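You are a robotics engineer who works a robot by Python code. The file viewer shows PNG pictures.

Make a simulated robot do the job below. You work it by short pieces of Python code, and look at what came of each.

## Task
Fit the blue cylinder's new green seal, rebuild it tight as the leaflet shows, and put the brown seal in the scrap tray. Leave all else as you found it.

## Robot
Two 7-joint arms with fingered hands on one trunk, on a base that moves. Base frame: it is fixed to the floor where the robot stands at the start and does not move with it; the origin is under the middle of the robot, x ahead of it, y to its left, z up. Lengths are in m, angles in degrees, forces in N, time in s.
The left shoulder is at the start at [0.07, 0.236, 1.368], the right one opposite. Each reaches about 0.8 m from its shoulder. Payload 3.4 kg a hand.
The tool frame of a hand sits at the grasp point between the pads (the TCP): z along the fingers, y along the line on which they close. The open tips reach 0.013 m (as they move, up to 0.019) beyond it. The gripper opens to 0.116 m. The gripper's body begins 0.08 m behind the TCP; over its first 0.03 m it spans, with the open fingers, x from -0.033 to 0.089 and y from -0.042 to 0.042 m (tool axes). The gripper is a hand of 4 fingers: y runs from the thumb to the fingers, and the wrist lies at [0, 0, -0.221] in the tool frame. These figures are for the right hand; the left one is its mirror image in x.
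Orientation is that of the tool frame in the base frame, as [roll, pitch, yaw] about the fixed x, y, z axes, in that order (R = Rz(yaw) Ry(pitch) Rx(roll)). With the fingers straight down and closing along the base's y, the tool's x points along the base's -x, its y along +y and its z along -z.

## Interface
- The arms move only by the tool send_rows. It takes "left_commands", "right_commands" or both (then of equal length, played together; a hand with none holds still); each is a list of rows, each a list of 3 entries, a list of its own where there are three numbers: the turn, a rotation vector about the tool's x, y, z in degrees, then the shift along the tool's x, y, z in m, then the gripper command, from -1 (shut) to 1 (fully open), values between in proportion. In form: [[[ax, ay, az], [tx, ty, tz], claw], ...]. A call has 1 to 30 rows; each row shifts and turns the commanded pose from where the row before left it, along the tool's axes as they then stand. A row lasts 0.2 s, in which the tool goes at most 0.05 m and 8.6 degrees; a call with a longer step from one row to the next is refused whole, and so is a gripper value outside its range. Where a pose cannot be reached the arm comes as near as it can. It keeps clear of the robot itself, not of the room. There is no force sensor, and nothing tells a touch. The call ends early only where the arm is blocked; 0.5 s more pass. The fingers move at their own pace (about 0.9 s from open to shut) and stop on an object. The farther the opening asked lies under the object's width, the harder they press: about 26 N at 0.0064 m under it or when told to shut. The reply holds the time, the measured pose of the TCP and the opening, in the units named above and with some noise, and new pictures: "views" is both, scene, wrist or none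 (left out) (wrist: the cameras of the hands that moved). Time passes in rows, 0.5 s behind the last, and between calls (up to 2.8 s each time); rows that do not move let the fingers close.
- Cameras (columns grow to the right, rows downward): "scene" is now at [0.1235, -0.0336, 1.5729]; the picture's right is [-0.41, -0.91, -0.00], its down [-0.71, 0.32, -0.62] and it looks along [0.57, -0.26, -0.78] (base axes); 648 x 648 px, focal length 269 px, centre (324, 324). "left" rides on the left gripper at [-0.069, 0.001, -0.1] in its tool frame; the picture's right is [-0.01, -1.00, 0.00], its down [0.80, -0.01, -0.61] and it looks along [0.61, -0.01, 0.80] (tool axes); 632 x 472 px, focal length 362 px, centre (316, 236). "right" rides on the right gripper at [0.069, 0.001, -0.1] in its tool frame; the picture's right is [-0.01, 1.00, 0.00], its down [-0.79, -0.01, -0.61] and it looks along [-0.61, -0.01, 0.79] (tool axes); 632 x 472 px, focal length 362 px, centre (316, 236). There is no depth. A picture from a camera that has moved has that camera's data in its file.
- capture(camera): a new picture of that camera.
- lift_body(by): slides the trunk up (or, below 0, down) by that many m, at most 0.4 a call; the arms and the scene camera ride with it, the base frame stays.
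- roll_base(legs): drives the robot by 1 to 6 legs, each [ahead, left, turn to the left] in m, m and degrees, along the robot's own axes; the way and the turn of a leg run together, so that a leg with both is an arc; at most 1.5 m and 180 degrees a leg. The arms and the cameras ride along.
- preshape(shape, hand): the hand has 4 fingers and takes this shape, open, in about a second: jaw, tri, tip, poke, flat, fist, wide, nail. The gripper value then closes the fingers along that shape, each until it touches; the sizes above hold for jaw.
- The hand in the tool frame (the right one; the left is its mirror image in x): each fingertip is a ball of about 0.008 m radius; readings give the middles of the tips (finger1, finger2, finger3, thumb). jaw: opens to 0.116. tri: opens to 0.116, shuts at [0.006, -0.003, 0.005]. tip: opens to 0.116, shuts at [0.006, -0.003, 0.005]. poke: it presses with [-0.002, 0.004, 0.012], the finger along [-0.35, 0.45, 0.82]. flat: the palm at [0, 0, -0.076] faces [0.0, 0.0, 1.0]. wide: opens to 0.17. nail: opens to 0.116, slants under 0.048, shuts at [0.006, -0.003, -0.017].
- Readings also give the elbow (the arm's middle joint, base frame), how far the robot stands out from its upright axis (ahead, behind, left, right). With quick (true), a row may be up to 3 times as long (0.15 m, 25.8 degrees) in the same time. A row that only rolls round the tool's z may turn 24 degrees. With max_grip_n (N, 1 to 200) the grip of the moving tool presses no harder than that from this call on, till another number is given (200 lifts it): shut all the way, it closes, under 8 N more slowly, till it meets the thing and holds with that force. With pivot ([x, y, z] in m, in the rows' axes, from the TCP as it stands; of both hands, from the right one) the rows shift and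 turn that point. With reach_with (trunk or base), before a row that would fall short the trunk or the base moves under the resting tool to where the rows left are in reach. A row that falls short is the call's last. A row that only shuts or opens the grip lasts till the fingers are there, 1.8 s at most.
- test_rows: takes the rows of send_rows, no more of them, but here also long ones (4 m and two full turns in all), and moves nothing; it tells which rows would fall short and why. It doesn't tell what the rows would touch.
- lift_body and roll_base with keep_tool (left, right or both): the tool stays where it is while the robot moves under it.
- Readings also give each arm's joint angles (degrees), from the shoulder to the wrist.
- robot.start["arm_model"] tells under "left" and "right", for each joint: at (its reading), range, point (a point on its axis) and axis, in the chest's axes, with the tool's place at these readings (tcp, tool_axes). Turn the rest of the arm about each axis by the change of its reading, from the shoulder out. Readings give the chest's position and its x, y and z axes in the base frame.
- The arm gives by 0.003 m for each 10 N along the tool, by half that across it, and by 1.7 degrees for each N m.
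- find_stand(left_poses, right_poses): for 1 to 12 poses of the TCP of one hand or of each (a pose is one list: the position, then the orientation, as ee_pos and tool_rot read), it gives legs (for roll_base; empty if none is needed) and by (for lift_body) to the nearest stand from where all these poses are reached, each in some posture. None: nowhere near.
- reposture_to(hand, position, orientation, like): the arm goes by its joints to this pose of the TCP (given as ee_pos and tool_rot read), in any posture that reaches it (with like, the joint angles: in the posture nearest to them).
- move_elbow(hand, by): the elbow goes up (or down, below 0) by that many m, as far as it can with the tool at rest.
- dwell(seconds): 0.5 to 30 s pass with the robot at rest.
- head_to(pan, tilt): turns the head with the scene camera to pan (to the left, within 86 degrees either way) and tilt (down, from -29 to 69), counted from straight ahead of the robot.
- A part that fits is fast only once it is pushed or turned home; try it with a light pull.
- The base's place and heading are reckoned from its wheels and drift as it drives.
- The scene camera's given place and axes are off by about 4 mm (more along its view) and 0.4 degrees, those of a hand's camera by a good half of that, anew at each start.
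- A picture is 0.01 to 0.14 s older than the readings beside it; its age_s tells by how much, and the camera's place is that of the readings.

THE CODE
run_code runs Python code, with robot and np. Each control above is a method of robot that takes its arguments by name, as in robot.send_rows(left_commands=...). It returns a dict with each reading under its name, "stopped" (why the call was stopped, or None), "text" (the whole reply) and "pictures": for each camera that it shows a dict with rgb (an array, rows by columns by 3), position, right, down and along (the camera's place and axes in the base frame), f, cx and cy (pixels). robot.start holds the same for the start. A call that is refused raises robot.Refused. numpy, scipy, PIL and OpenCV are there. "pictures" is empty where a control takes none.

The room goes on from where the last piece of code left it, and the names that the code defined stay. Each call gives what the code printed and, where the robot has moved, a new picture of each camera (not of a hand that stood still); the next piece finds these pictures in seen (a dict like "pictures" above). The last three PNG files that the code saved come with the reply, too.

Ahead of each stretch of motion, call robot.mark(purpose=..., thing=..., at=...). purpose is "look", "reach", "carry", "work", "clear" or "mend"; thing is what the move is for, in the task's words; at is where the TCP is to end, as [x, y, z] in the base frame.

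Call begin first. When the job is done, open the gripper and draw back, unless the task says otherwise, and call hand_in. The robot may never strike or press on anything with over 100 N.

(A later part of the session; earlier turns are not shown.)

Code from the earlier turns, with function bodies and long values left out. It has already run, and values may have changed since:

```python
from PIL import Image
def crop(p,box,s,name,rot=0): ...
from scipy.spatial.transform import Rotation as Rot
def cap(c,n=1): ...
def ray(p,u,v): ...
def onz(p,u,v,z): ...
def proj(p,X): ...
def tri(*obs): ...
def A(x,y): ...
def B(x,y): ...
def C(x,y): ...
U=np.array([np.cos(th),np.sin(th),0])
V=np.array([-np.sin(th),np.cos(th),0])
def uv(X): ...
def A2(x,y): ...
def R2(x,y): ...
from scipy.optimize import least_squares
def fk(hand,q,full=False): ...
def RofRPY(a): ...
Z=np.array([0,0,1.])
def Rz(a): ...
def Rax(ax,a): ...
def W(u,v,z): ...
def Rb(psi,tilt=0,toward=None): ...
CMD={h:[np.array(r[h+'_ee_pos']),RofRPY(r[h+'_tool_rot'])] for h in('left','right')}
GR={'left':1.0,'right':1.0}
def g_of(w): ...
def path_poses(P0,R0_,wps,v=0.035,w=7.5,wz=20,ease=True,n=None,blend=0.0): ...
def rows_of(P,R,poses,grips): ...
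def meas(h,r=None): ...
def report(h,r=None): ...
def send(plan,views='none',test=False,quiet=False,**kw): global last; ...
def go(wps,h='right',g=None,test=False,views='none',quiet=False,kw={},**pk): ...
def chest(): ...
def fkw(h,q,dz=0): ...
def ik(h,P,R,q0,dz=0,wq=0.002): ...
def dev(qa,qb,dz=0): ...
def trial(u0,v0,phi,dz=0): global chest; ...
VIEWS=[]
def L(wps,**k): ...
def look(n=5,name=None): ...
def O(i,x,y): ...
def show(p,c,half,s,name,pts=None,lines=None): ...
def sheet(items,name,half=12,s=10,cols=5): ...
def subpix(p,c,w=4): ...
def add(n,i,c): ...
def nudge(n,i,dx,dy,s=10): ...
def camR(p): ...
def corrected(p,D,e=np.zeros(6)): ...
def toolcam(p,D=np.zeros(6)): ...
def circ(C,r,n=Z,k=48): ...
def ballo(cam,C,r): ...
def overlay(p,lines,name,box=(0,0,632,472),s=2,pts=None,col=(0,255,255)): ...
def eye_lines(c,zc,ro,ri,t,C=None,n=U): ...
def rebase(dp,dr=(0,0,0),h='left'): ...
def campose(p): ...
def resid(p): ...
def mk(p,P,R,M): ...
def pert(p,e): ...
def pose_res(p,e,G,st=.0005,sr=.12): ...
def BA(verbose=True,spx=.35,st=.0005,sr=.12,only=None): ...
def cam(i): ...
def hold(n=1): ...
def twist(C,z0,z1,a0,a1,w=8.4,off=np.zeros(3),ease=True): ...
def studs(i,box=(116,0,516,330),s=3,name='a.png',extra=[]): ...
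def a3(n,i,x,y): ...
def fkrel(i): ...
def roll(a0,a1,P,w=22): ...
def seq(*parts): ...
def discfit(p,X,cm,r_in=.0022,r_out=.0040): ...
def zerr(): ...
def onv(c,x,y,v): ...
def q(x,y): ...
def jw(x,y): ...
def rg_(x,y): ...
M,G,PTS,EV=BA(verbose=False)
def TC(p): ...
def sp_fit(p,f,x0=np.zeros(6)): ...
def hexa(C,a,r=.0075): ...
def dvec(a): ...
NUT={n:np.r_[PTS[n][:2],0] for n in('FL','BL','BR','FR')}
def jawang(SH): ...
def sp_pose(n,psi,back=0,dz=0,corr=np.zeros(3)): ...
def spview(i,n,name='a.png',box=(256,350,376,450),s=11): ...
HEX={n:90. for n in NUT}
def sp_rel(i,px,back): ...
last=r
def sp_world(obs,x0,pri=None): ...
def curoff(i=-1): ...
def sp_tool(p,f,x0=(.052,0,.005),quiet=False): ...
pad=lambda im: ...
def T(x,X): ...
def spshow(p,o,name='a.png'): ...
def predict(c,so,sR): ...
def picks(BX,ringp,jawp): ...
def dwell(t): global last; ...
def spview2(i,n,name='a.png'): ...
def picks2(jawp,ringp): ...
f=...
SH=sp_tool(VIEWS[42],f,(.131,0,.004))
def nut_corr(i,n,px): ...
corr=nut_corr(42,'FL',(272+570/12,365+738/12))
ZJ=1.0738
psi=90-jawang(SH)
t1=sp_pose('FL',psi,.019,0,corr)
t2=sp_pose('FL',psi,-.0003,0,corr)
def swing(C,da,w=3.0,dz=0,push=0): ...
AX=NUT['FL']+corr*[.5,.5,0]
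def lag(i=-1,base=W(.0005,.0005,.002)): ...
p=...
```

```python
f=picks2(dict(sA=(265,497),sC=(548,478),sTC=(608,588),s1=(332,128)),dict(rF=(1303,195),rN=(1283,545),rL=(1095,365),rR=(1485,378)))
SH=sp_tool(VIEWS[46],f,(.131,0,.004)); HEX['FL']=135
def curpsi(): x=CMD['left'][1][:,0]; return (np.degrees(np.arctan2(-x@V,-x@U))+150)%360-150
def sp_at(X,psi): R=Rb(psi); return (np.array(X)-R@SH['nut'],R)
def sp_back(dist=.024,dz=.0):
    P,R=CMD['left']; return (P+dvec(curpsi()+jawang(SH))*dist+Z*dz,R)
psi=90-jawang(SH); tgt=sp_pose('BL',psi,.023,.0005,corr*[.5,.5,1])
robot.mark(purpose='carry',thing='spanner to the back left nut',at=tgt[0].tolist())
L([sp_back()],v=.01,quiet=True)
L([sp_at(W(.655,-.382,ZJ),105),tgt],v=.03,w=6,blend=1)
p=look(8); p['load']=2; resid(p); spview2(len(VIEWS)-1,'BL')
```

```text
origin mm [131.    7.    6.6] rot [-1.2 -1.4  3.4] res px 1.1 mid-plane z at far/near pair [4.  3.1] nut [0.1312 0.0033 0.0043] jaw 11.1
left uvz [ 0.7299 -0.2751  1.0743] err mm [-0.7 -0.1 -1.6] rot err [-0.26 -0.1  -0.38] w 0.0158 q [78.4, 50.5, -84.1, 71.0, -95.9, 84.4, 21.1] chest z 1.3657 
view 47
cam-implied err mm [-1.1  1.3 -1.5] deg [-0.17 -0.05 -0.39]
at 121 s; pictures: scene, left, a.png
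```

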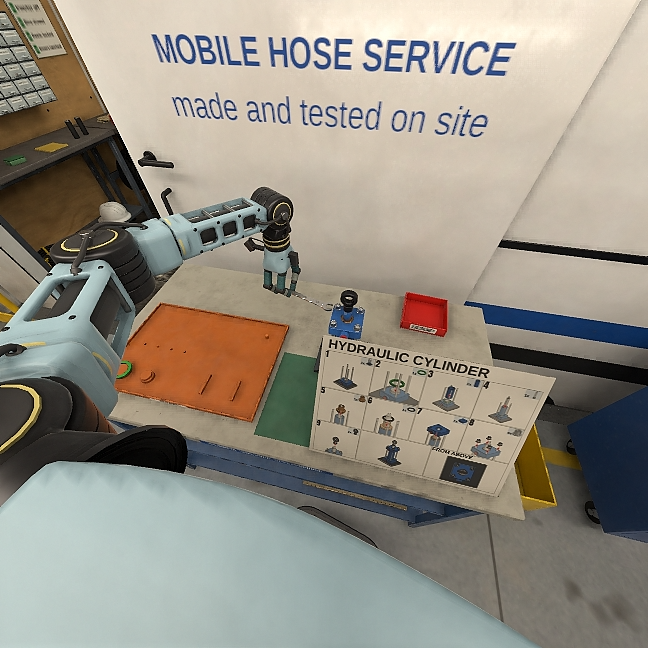

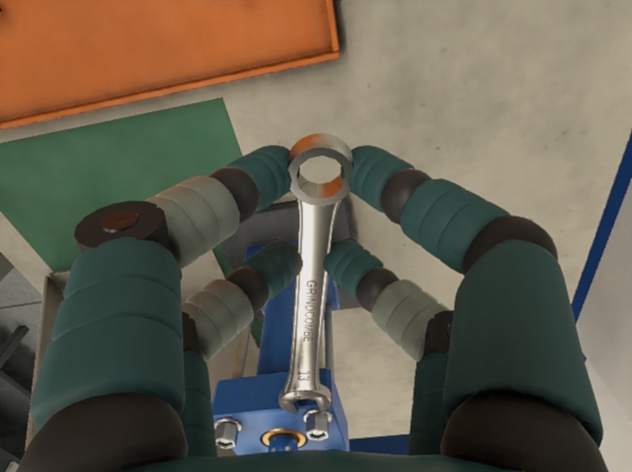

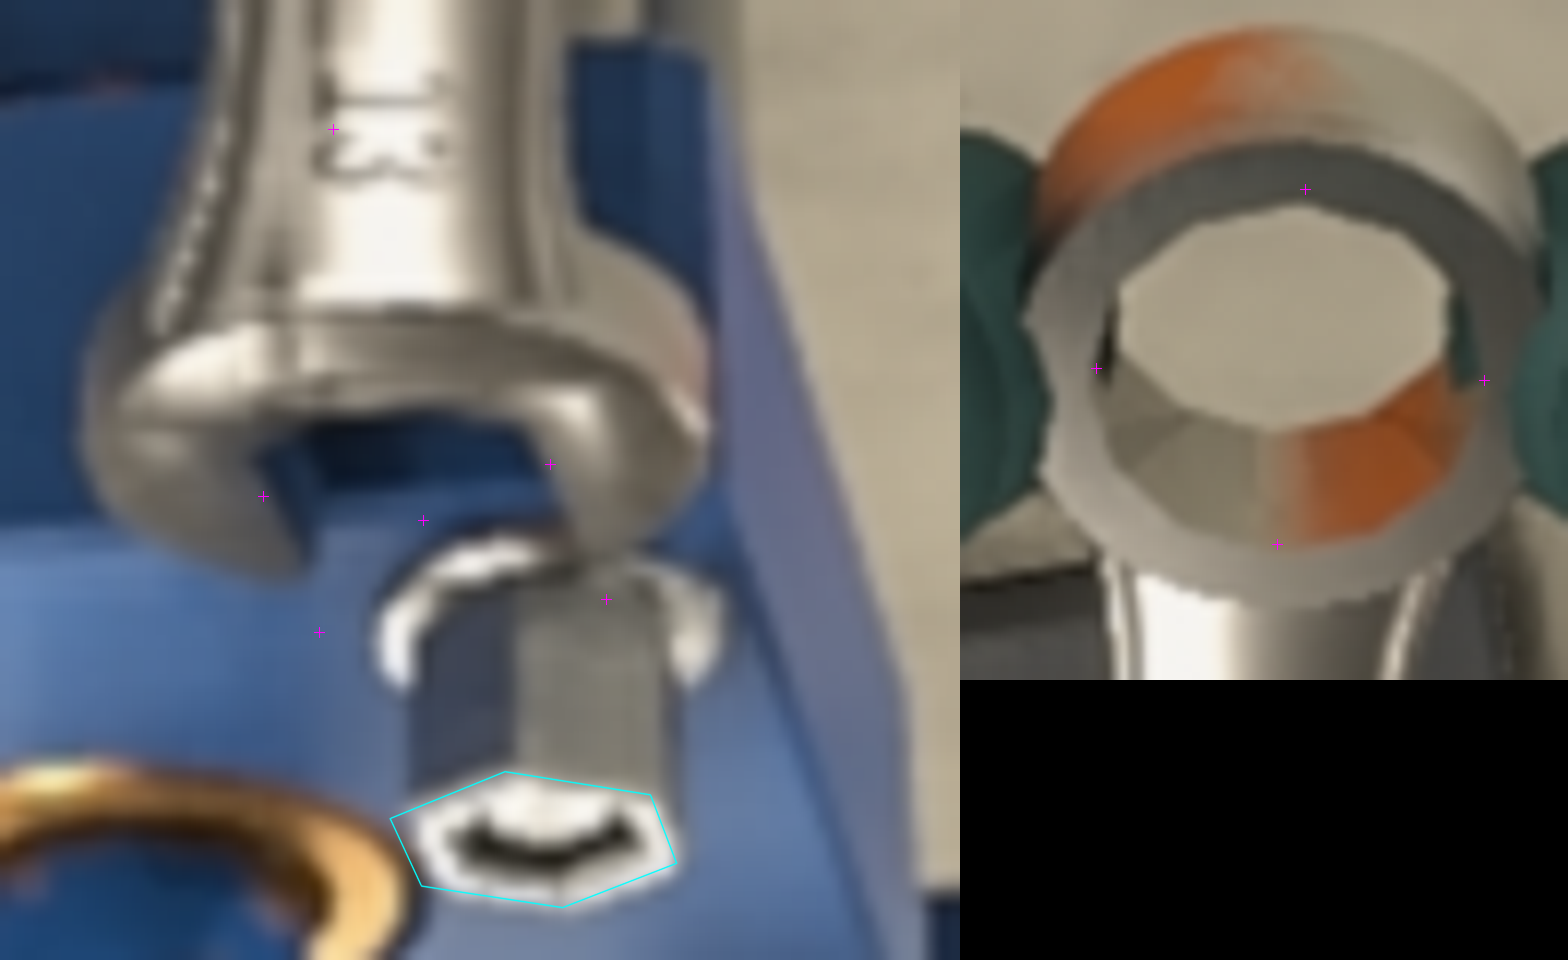

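```python
def engage(n,jawp,ringp,nutpx,hexang,i=None,mark=None):
    global SH,corr
    i=len(VIEWS)-1 if i is None else i
    SH=sp_tool(VIEWS[i],picks2(jawp,ringp),(.131,0,.004))
    corr=nut_corr(i,n,(272+nutpx[0]/12,365+nutpx[1]/12))
    psi=hexang-jawang(SH); t1=sp_pose(n,psi,.021,.0007,corr); t2=sp_pose(n,psi,-.0003,.0007,corr)
    robot.mark(purpose='work',thing=mark,at=t2[0].tolist())
    L([t1,t2],v=.006)
    p=look(6); p['load']=3; lag(); spview2(len(VIEWS)-1,None)
engage('BL',dict(sA=(250,460),sC=(532,425),sTA=(303,578),sTC=(590,550),s1=(322,97)),dict(rF=(1300,205),rN=(1280,550),rL=(1092,375),rR=(1483,388)),(543,838),90,mark='back left nut (loosen with the spanner)')
```

```text
origin mm [131.    7.8   8.7] rot [-1.4 -2.3  3.6] res px 0.7 mid-plane z at far/near pair [4.3 2.8] nut [0.1313 0.0041 0.0065] jaw 10.9
corr mm [ 2.  -0.4  0.4]
left uvz [ 0.7337 -0.2994  1.084 ] err mm [ 1.4 -0.8  2.6] rot err [-0.04 -0.09 -0.13] w 0.0155 q [79.4, 47.4, -83.9, 70.2, -96.3, 85.8, 23.9] chest z 1.3657 
view 48
lag in tool mm [ 0.1 -0.4  0.1] tips [ 12.9  11.9 -11.2 -15.7]
at 123 s; pictures: scene, left, a.png
```

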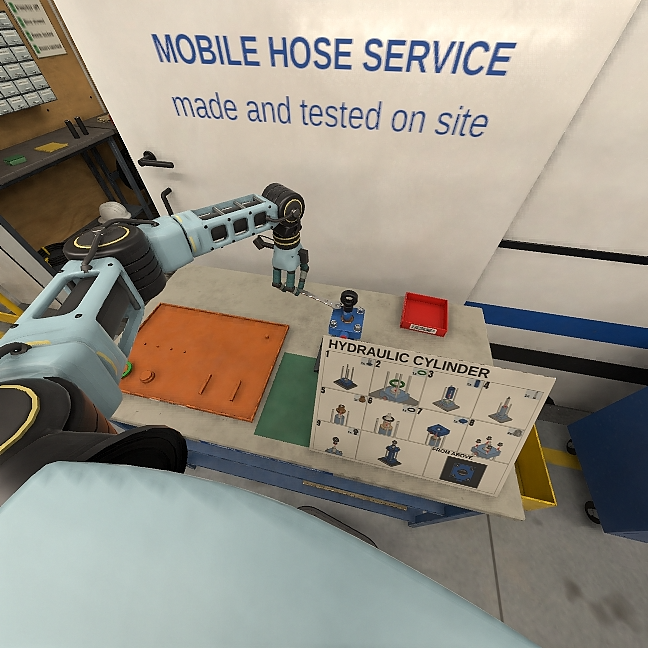

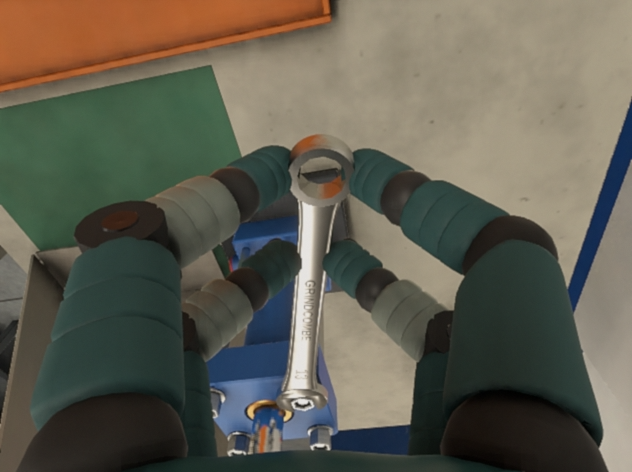

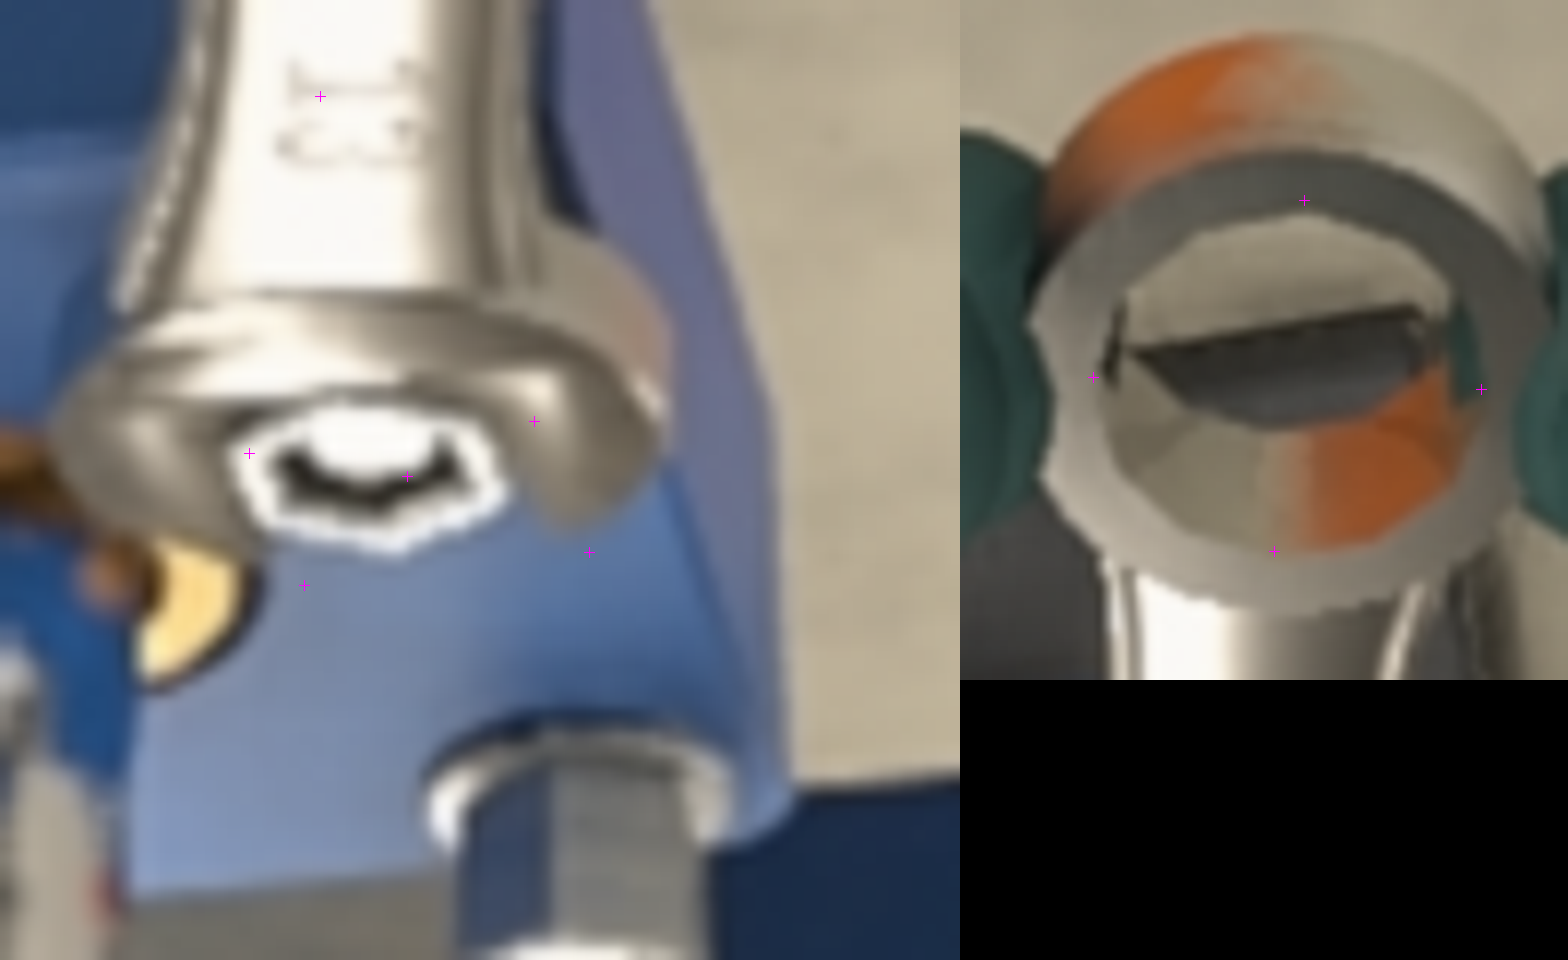

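```python
P,R=CMD['left']; L([(P+W(-.0015,0,-.0017),R)],n=1,quiet=True)
AX=NUT['BL']+W(.0,-.0003,0)
send({'left':(swing(AX,45,w=3.5),GR['left'])})
p=look(6); p['load']=6; lag(); spview2(len(VIEWS)-1,None)
```

```text
left uvz [ 0.6324 -0.3139  1.0805] err mm [0.6 1.3 0.8] rot err [-0.02 -0.22 -0.63] w 0.0156 q [74.9, 61.9, -82.5, 102.4, -98.5, 85.7, 86.1] chest z 1.3663 
view 49
lag in tool mm [-1.2  0.   1.6] tips [ 11.9  11.9 -10.3 -15.9]
at 126 s; pictures: scene, left, a.png
```

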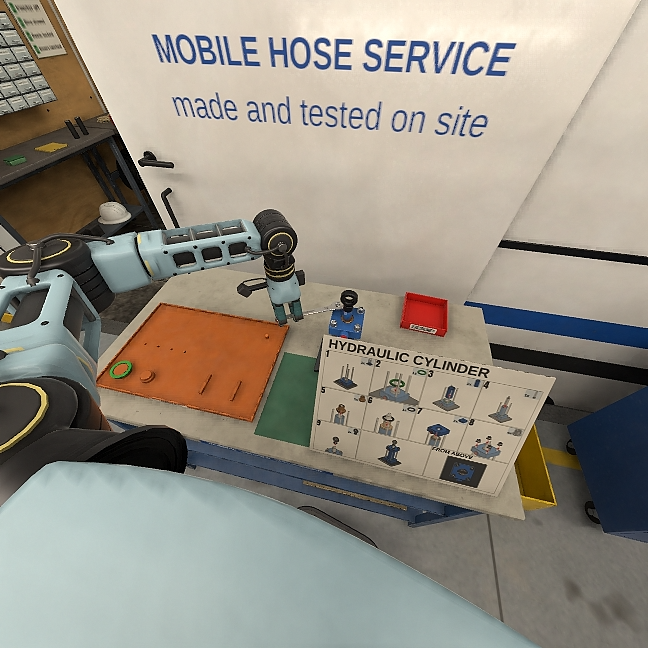

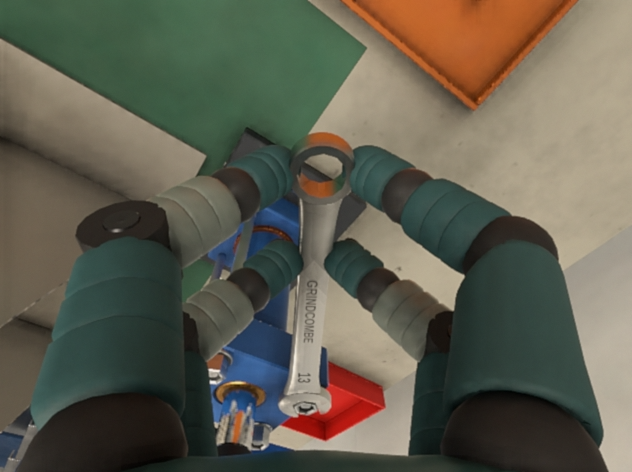

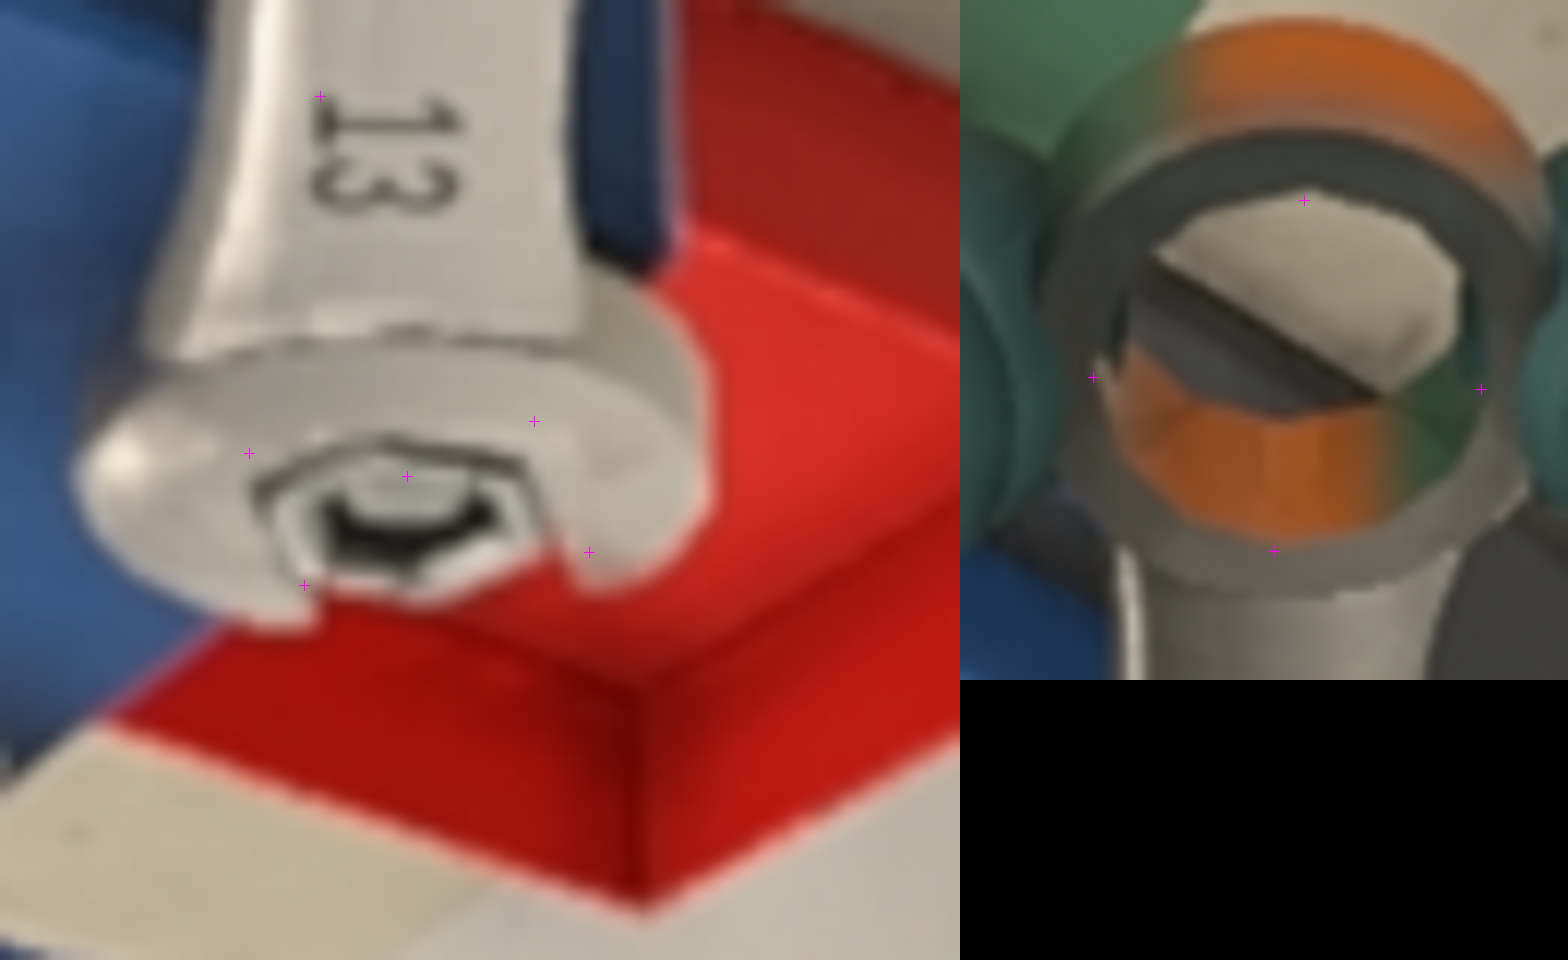

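```python
p=cap('left',3); Image.fromarray(p['rgb']).resize((1264,944),Image.LANCZOS).save('a.png')
s=cap('scene',3); Image.fromarray(s['rgb']).resize((1296,1296),Image.LANCZOS).save('b.png')
report('left'); print(last['text'])
```

```text
left uvz [ 0.6324 -0.3139  1.0805] err mm [0.6 1.3 0.8] rot err [-0.02 -0.22 -0.63] w 0.0156 q [74.9, 61.9, -82.5, 102.4, -98.5, 85.7, 86.1] chest z 1.3663 
time_s: 126.4
left_ee_pos: [0.5487, -0.4443, 1.0805]
left_tool_rot: [-179.8, -0.1, -69.1]
left_grip_width: 0.0156
left_shape: jaw
left_fingertips: [[-0.0192, 0.0119, 0.0038], [0.0192, 0.0119, 0.0031], [0.0189, -0.0103, 0.0035], [-0.0193, -0.0159, 0.0047]]
left_joint angles: [74.9, 61.9, -82.5, 102.4, -98.5, 85.7, 86.1]
left_elbow: [0.3939, -0.1826, 1.3286]
right_ee_pos: [0.1461, -1.1161, 1.2769]
right_tool_rot: [179.7, -0.3, -172.1]
right_grip_width: 0.1163
right_shape: jaw
right_fingertips: [[0.0185, 0.0661, 0.0047], [-0.0195, 0.065, 0.0043], [-0.0192, -0.0663, 0.0053], [0.0196, -0.0657, 0.0044]]
right_joint angles: [118.3, -15.0, 95.7, 97.2, 62.5, 88.8, -23.0]
right_elbow: [0.1967, -0.8156, 1.4893]
left joints allow a turn about the tool's z of: [250.0, -80.0]
trunk travel left (down, up): [-0.875, 0.065]
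robot x, y, heading: [-0.0027, -0.5152, -24.8]
stands out: [0.529, 0.263, 0.532, 0.565]
chest position: [0.0006, -0.5103, 1.3663]
chest axes: [[0.908, -0.419, -0.0024], [0.419, 0.908, -0.0007], [0.0025, -0.0004, 1.0]]
head pan, tilt: [25.0, 49.9]
at 126 s; pictures: a.png, b.png
```

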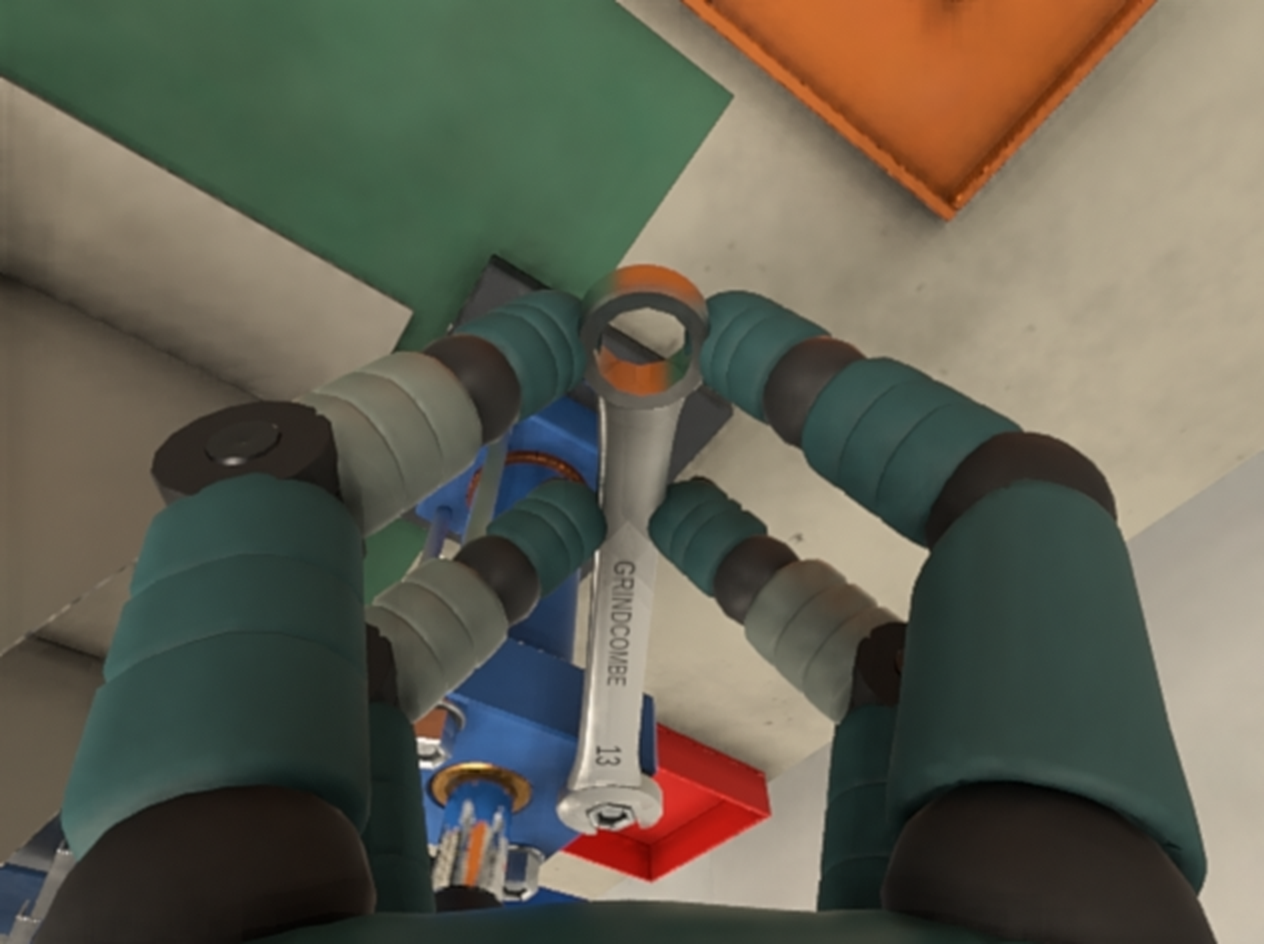

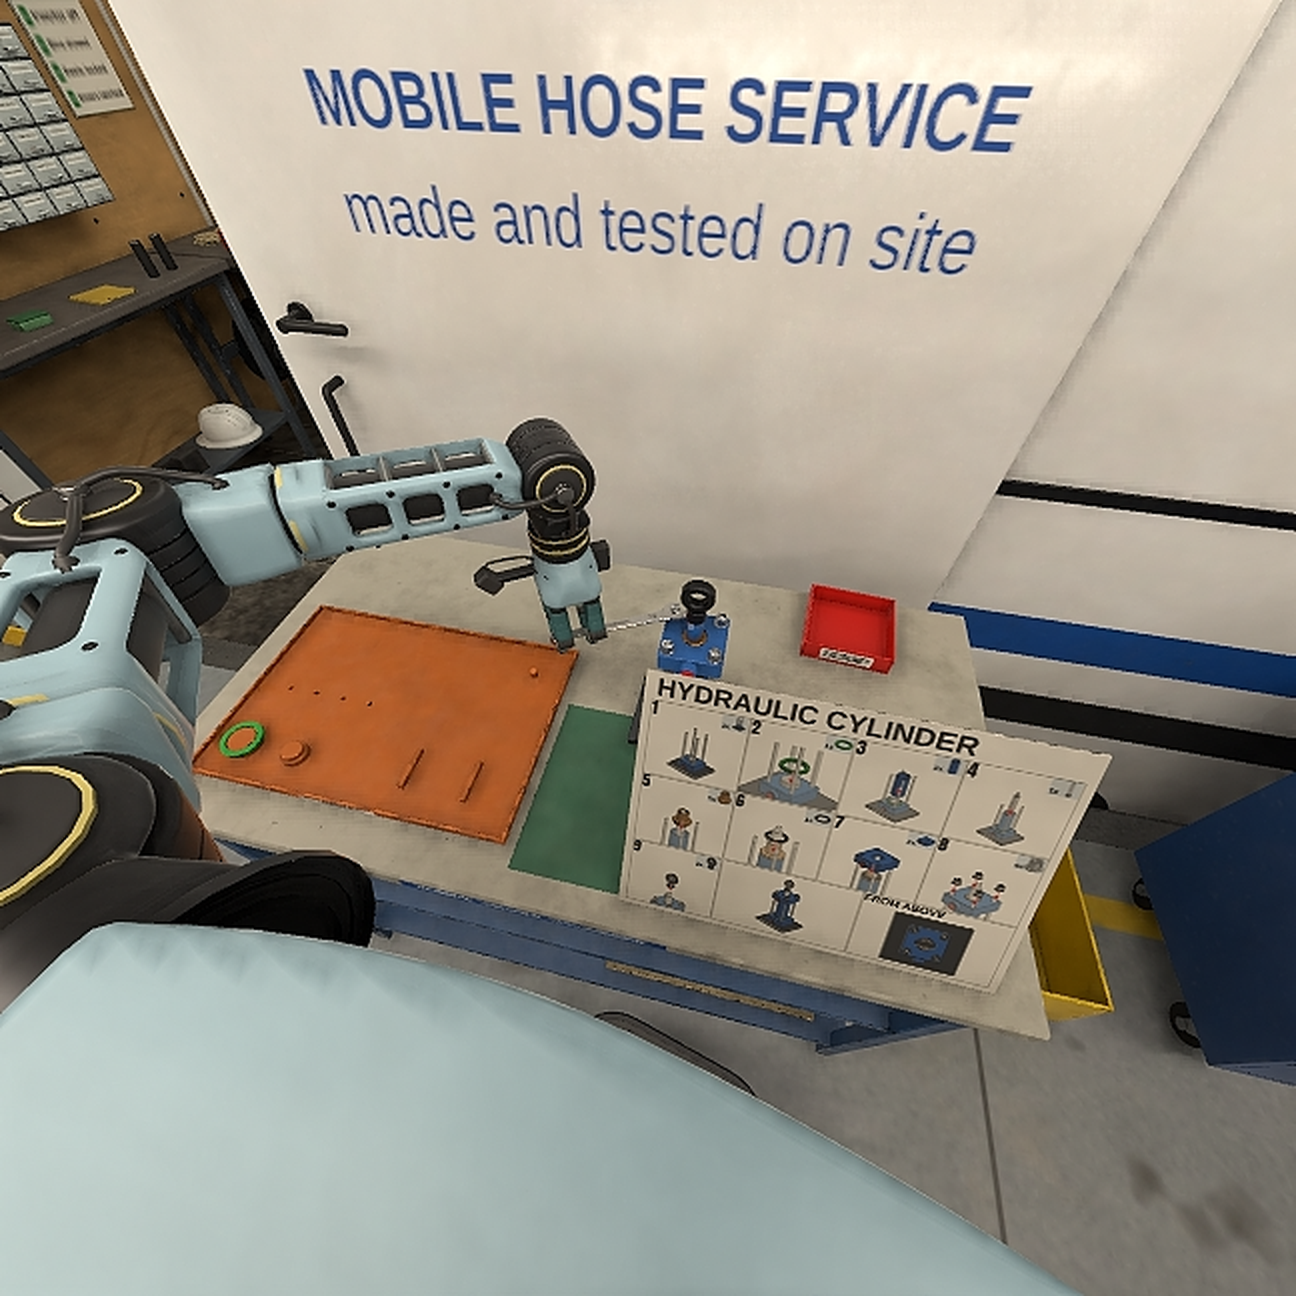

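```python
HEX['BL']=135
print({k:uv(v).round(4) for k,v in PTS.items()})
print(uv(sp_pose('FR',-101,.024)[0]),uv(sp_pose('BR',-101,.024)[0]),uv(sp_back()[0]),curpsi())
```

```text
{'FL': array([ 0.6436, -0.4265,  1.0748]), 'BL': array([ 0.7014, -0.426 ,  1.0743]), 'BR': array([ 0.7012, -0.4844,  1.0741]), 'FR': array([ 0.6436, -0.4843,  1.0756]), 'matFL': array([ 0.404 , -0.277 ,  0.8785]), 'matBL': array([ 0.6543, -0.2772,  0.8802]), 'matBR': array([ 0.6543, -0.6958,  0.8811]), 'leafTL': array([ 0.5486, -0.4229,  1.1465]), 'trayBR': array([ 0.7491, -0.2643,  0.8945]), 'trayFR': array([ 0.4297, -0.2632,  0.8924]), 'peg': array([ 0.69  , -0.2097,  0.8988]), 'pegb': array([ 0.6903, -0.2089,  0.8859])}
[ 0.6145 -0.6364  1.0803] [ 0.6721 -0.6365  1.0803] [ 0.6148 -0.2983  1.0797] 124.12542614883455
at 126 s; pictures: none, as the robot has not moved
```

```python
robot.mark(purpose='reach',thing='right-hand flange nuts of the blue cylinder, with the spanner',at=W(.6725,-.455,1.22).tolist())
b=sp_back(.024)
p1=path_poses(*CMD['left'],[b],v=.011,ease=False)
p2=path_poses(*b,[(W(.612,-.275,1.14),Rb(118)),(W(.63,-.285,1.21),Rb(85)),(W(.6725,-.305,1.22),Rb(5))],v=.03,w=8.3,blend=1.0)
send(seq((p1+p2,GR['left'])))
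before=dict(last)
h=np.radians(last['robot x, y, heading'][2]); d=-V*.15+U*.005
leg=[float(d[0]*np.cos(h)+d[1]*np.sin(h)),float(-d[0]*np.sin(h)+d[1]*np.cos(h)),0]; print(leg)
last=robot.roll_base(legs=[leg]); print(last['stopped'],last['robot x, y, heading'],before['robot x, y, heading'])
dd=np.r_[np.array(last['robot x, y, heading'][:2])-before['robot x, y, heading'][:2],0]; print(uv(dd))
for hh in CMD: CMD[hh][0]=CMD[hh][0]+dd
report('left')
p=look(6,'a.png')
```

```text
left uvz [ 0.6727 -0.3049  1.2206] err mm [0.2 0.1 0.6] rot err [-0.18  0.13 -0.2 ] w 0.0156 q [87.5, 56.5, -74.1, 90.3, -91.3, 103.5, -39.6] chest z 1.3711 
[0.036585798939738776, -0.14555576016063745, 0]
None [-0.0351, -0.6591, -25.2] [-0.0027, -0.5151, -24.8]
[-0.0002 -0.1476  0.    ]
left uvz [ 0.6773 -0.4561  1.2201] err mm [ 5.  -3.5  0.1] rot err [-0.3   0.04 -0.1 ] w 0.0155 q [87.5, 56.6, -74.1, 90.4, -91.2, 103.5, -39.5] chest z 1.3721 
view 50
at 133 s; pictures: scene, right, left, a.png
```

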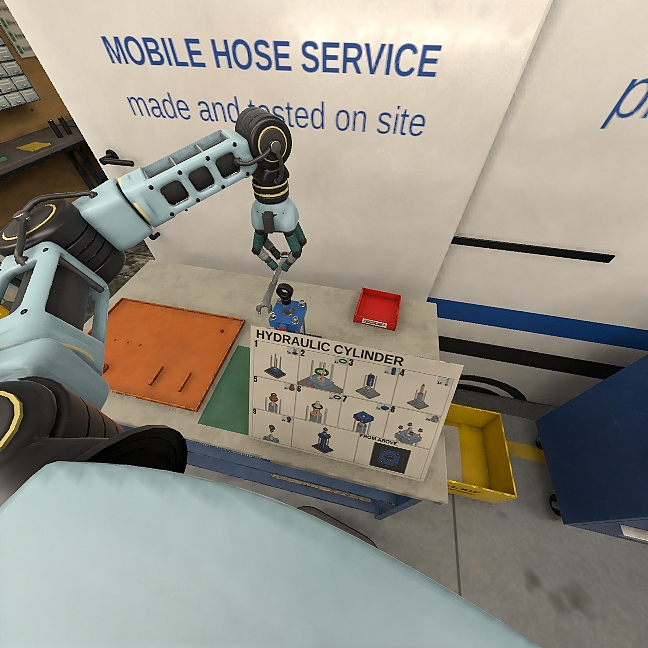

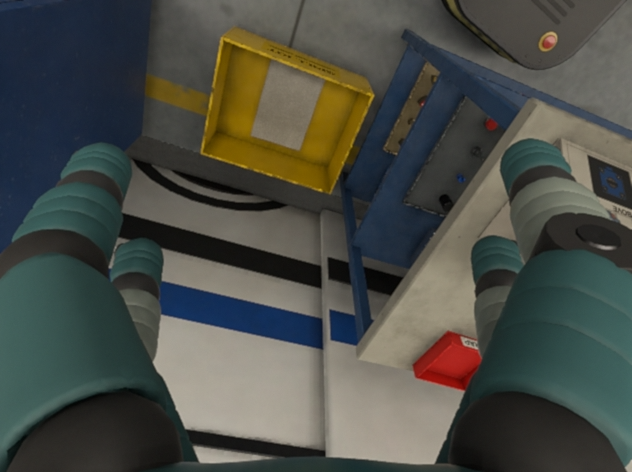

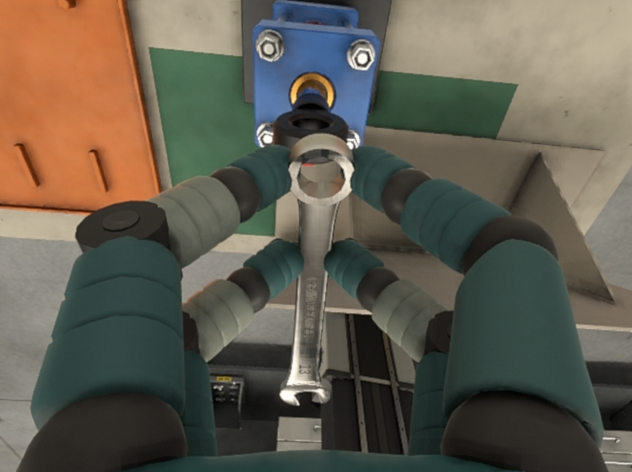

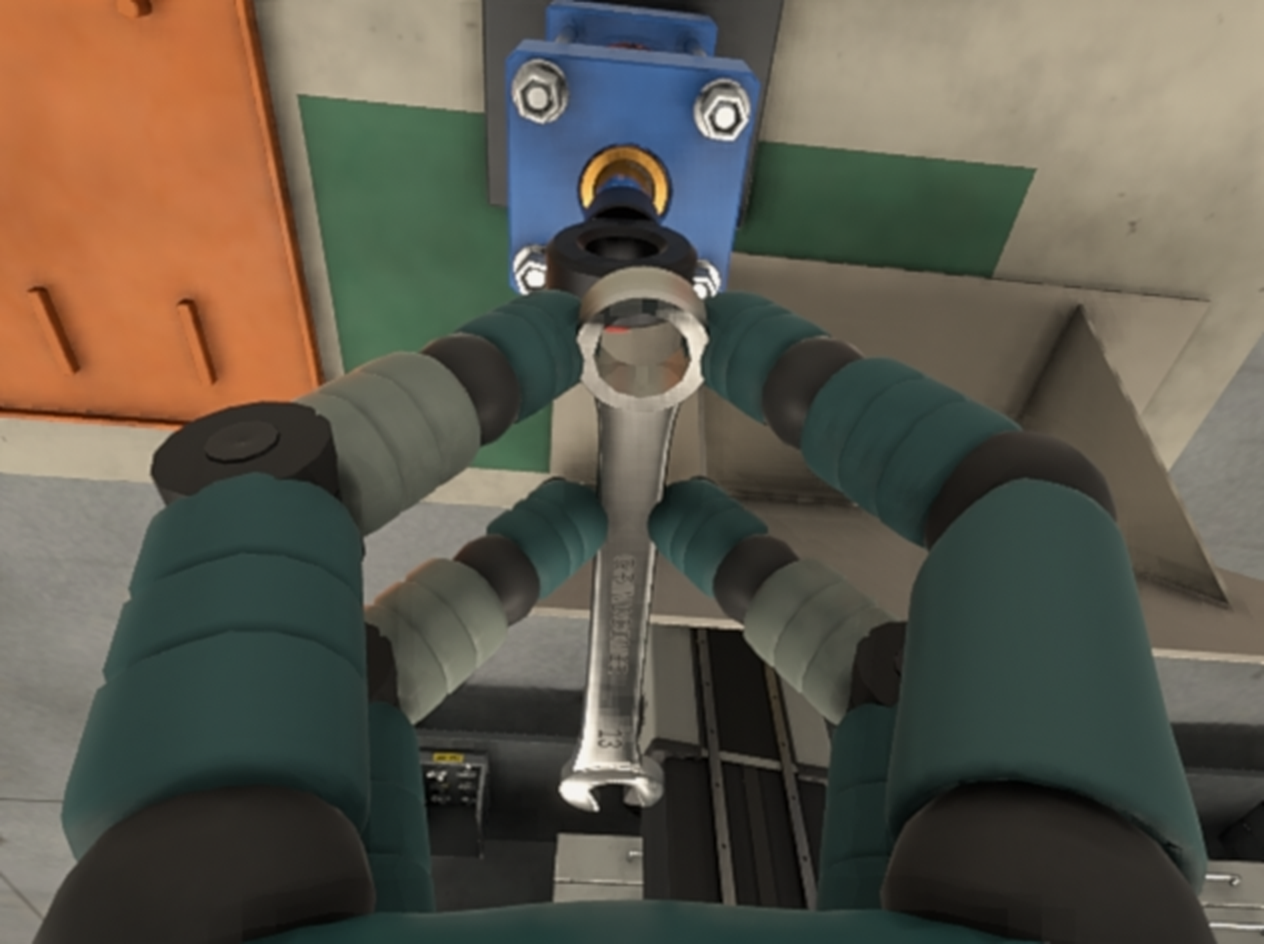

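```python
p=VIEWS[50]
ims=[]
for (x,y) in [(269,48),(361,58),(267,138),(350,142),(150,48),(518,84)]:
    im=overlay(p,[],None,(x-16,y-16,x+16,y+16),14); ims.append(im)
Image.fromarray(np.vstack([np.hstack(ims[:3]),np.hstack(ims[3:])])).save('a.png')
print(G,M)
```

```text
[-0.     -0.      0.0004 -0.0011  0.0003 -0.0016] [-0.0022 -0.0006  0.     -0.0011 -0.0023 -0.0005]
at 133 s; pictures: a.png
```

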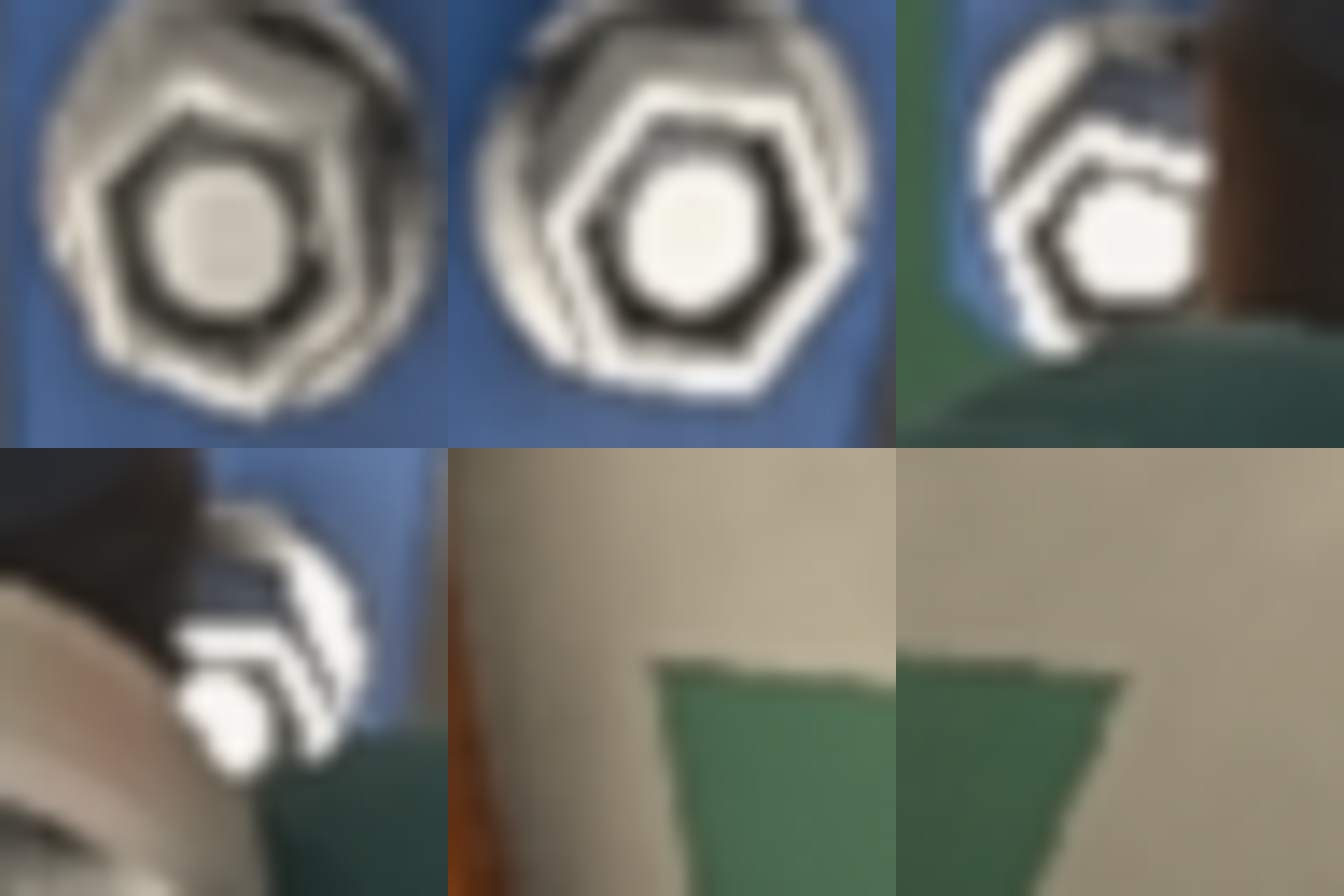

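```python
ODO=[np.zeros(3),np.eye(3)]   # world = R@odom + t
_meas0=meas; _cap0=cap; _chest0=chest
def meas(h,r=None):
    P,R=_meas0(h,r); return ODO[1]@P+ODO[0],ODO[1]@R
def cap(c,n=1):
    p=_cap0(c,n); p['position']=ODO[1]@np.array(p['position'])+ODO[0]
    for k in('right','down','along'): p[k]=ODO[1]@np.array(p[k])
    return p
def chest():
    c,Rc=_chest0(); return ODO[1]@c+ODO[0],ODO[1]@Rc
def reloc(i,f,apply=False):
    p=VIEWS[i]; Pc,Rc=campose(p); Pm=(Pc*2+p['meas'][0])/3; Rm=Rot.from_matrix(np.array([Rc,Rc,p['meas'][1]])).mean().as_matrix()
    def pose(x): return Pm+x[:3],Rot.from_rotvec(x[3:]).as_matrix()@Rm
    def res(x):
        c=mk(p,*pose(x),M)
        return np.concatenate([(proj(c,PTS[n])-q[:2])/(q[2] if len(q)>2 else .4) for n,q in f.items()]+[[x[2]/.0006,x[3]/np.radians(.08),x[4]/np.radians(.08)]])
    s=least_squares(res,np.zeros(6),x_scale=1e-3); P,R=pose(s.x)
    print('shift mm',(uv(s.x[:3])*1000).round(1),'rot',np.degrees(s.x[3:]).round(2),'res',s.fun.round(1)); print('true',uv(P),'cmd',uv(p['cmd'][0]),'rot vs cmd',np.degrees(Rot.from_matrix(R@p['cmd'][1].T).as_rotvec()).round(2))
    if apply:
        Q=Rz(np.degrees(s.x[5])); t=np.r_[(Pm+s.x[:3]-Q@Pm)[:2],0]
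        ODO[0]=Q@ODO[0]+t; ODO[1]=Q@ODO[1]
        p['meas']=(Q@p['meas'][0]+t,Q@p['meas'][1]); p['position']=Q@p['position']+t
        for k in('right','down','along'): p[k]=Q@p[k]
        yaw=np.degrees(Rot.from_matrix(R@p['cmd'][1].T).as_rotvec()[2]-G[5])
        CMD['left']=[np.r_[(P-G[:3])[:2],CMD['left'][0][2]],Rz(yaw)@CMD['left'][1]]; p['cmd']=(CMD['left'][0].copy(),CMD['left'][1].copy())
        CMD['right']=list(meas('right'))
f50=dict(BL=(268.86,49.0),BR=(362.57,58.7),FL=(268.0,139.0),FR=(349.1,145.8,1.),matBL=(148.6,47.1,.7),matBR=(518.7,84.2,.7))
reloc(50,f50)
```

```text
shift mm [ 1.1 -0.4  0.3] rot [-0.01  0.03 -0.02] res [-0.7 -0.6  0.4 -0.2  0.2  0.5 -0.   0.8  0.6  0.2 -0.2  0.3  0.4 -0.1
  0.3]
true [ 0.6774 -0.4563  1.221 ] cmd [ 0.6723 -0.4526  1.22  ] rot vs cmd [-0.28  0.07 -0.16]
at 133 s; pictures: none, as the robot has not moved
```

```python
reloc(50,f50,True)
spview2(50,None)
```

```text
shift mm [ 1.1 -0.4  0.3] rot [-0.01  0.03 -0.02] res [-0.7 -0.6  0.4 -0.2  0.2  0.5 -0.   0.8  0.6  0.2 -0.2  0.3  0.4 -0.1
  0.3]
true [ 0.6774 -0.4563  1.221 ] cmd [ 0.6723 -0.4526  1.22  ] rot vs cmd [-0.28  0.07 -0.16]
at 133 s; pictures: a.png
```

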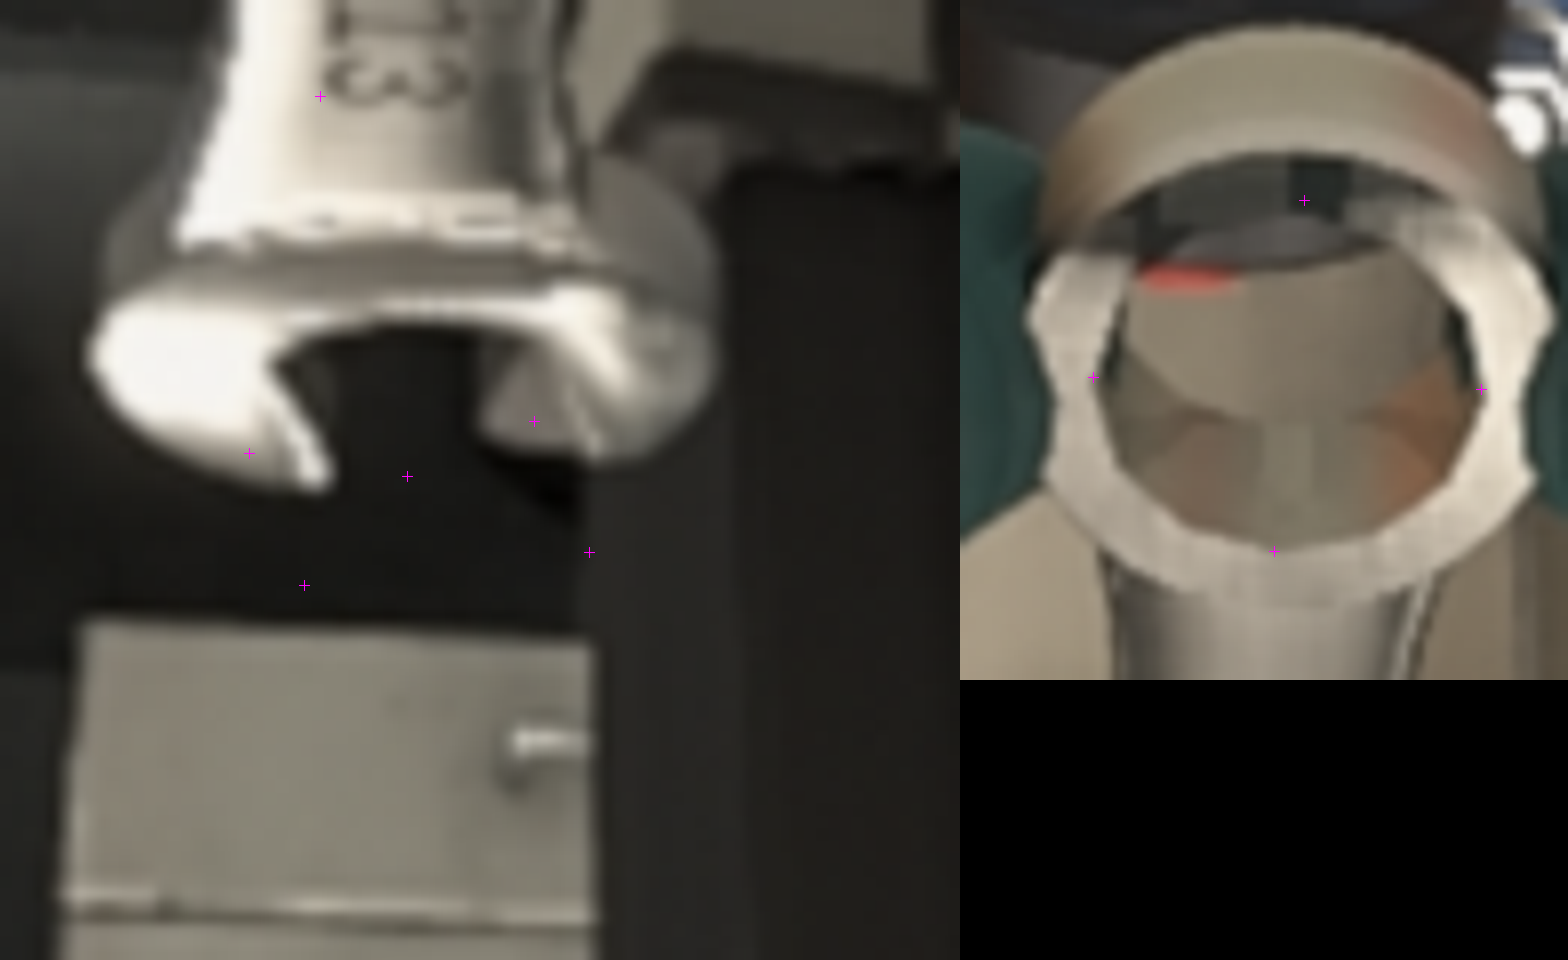

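```python
SH2=sp_tool(VIEWS[50],picks2(dict(sA=(268,358),sC=(552,325),sTA=(325,488),sTC=(605,455)),dict(rL=(1093,372),rR=(1483,385),rN=(1274,547))),(.131,0,.004))
SH=SH2; spview2(50,None)
```

```text
origin mm [130.2   7.   13.1] rot [-1.1 -4.1  3.3] res px 0.4 mid-plane z at far/near pair [5.2 2.5] nut [0.1306 0.0033 0.0108] jaw 11.2
at 133 s; pictures: a.png
```

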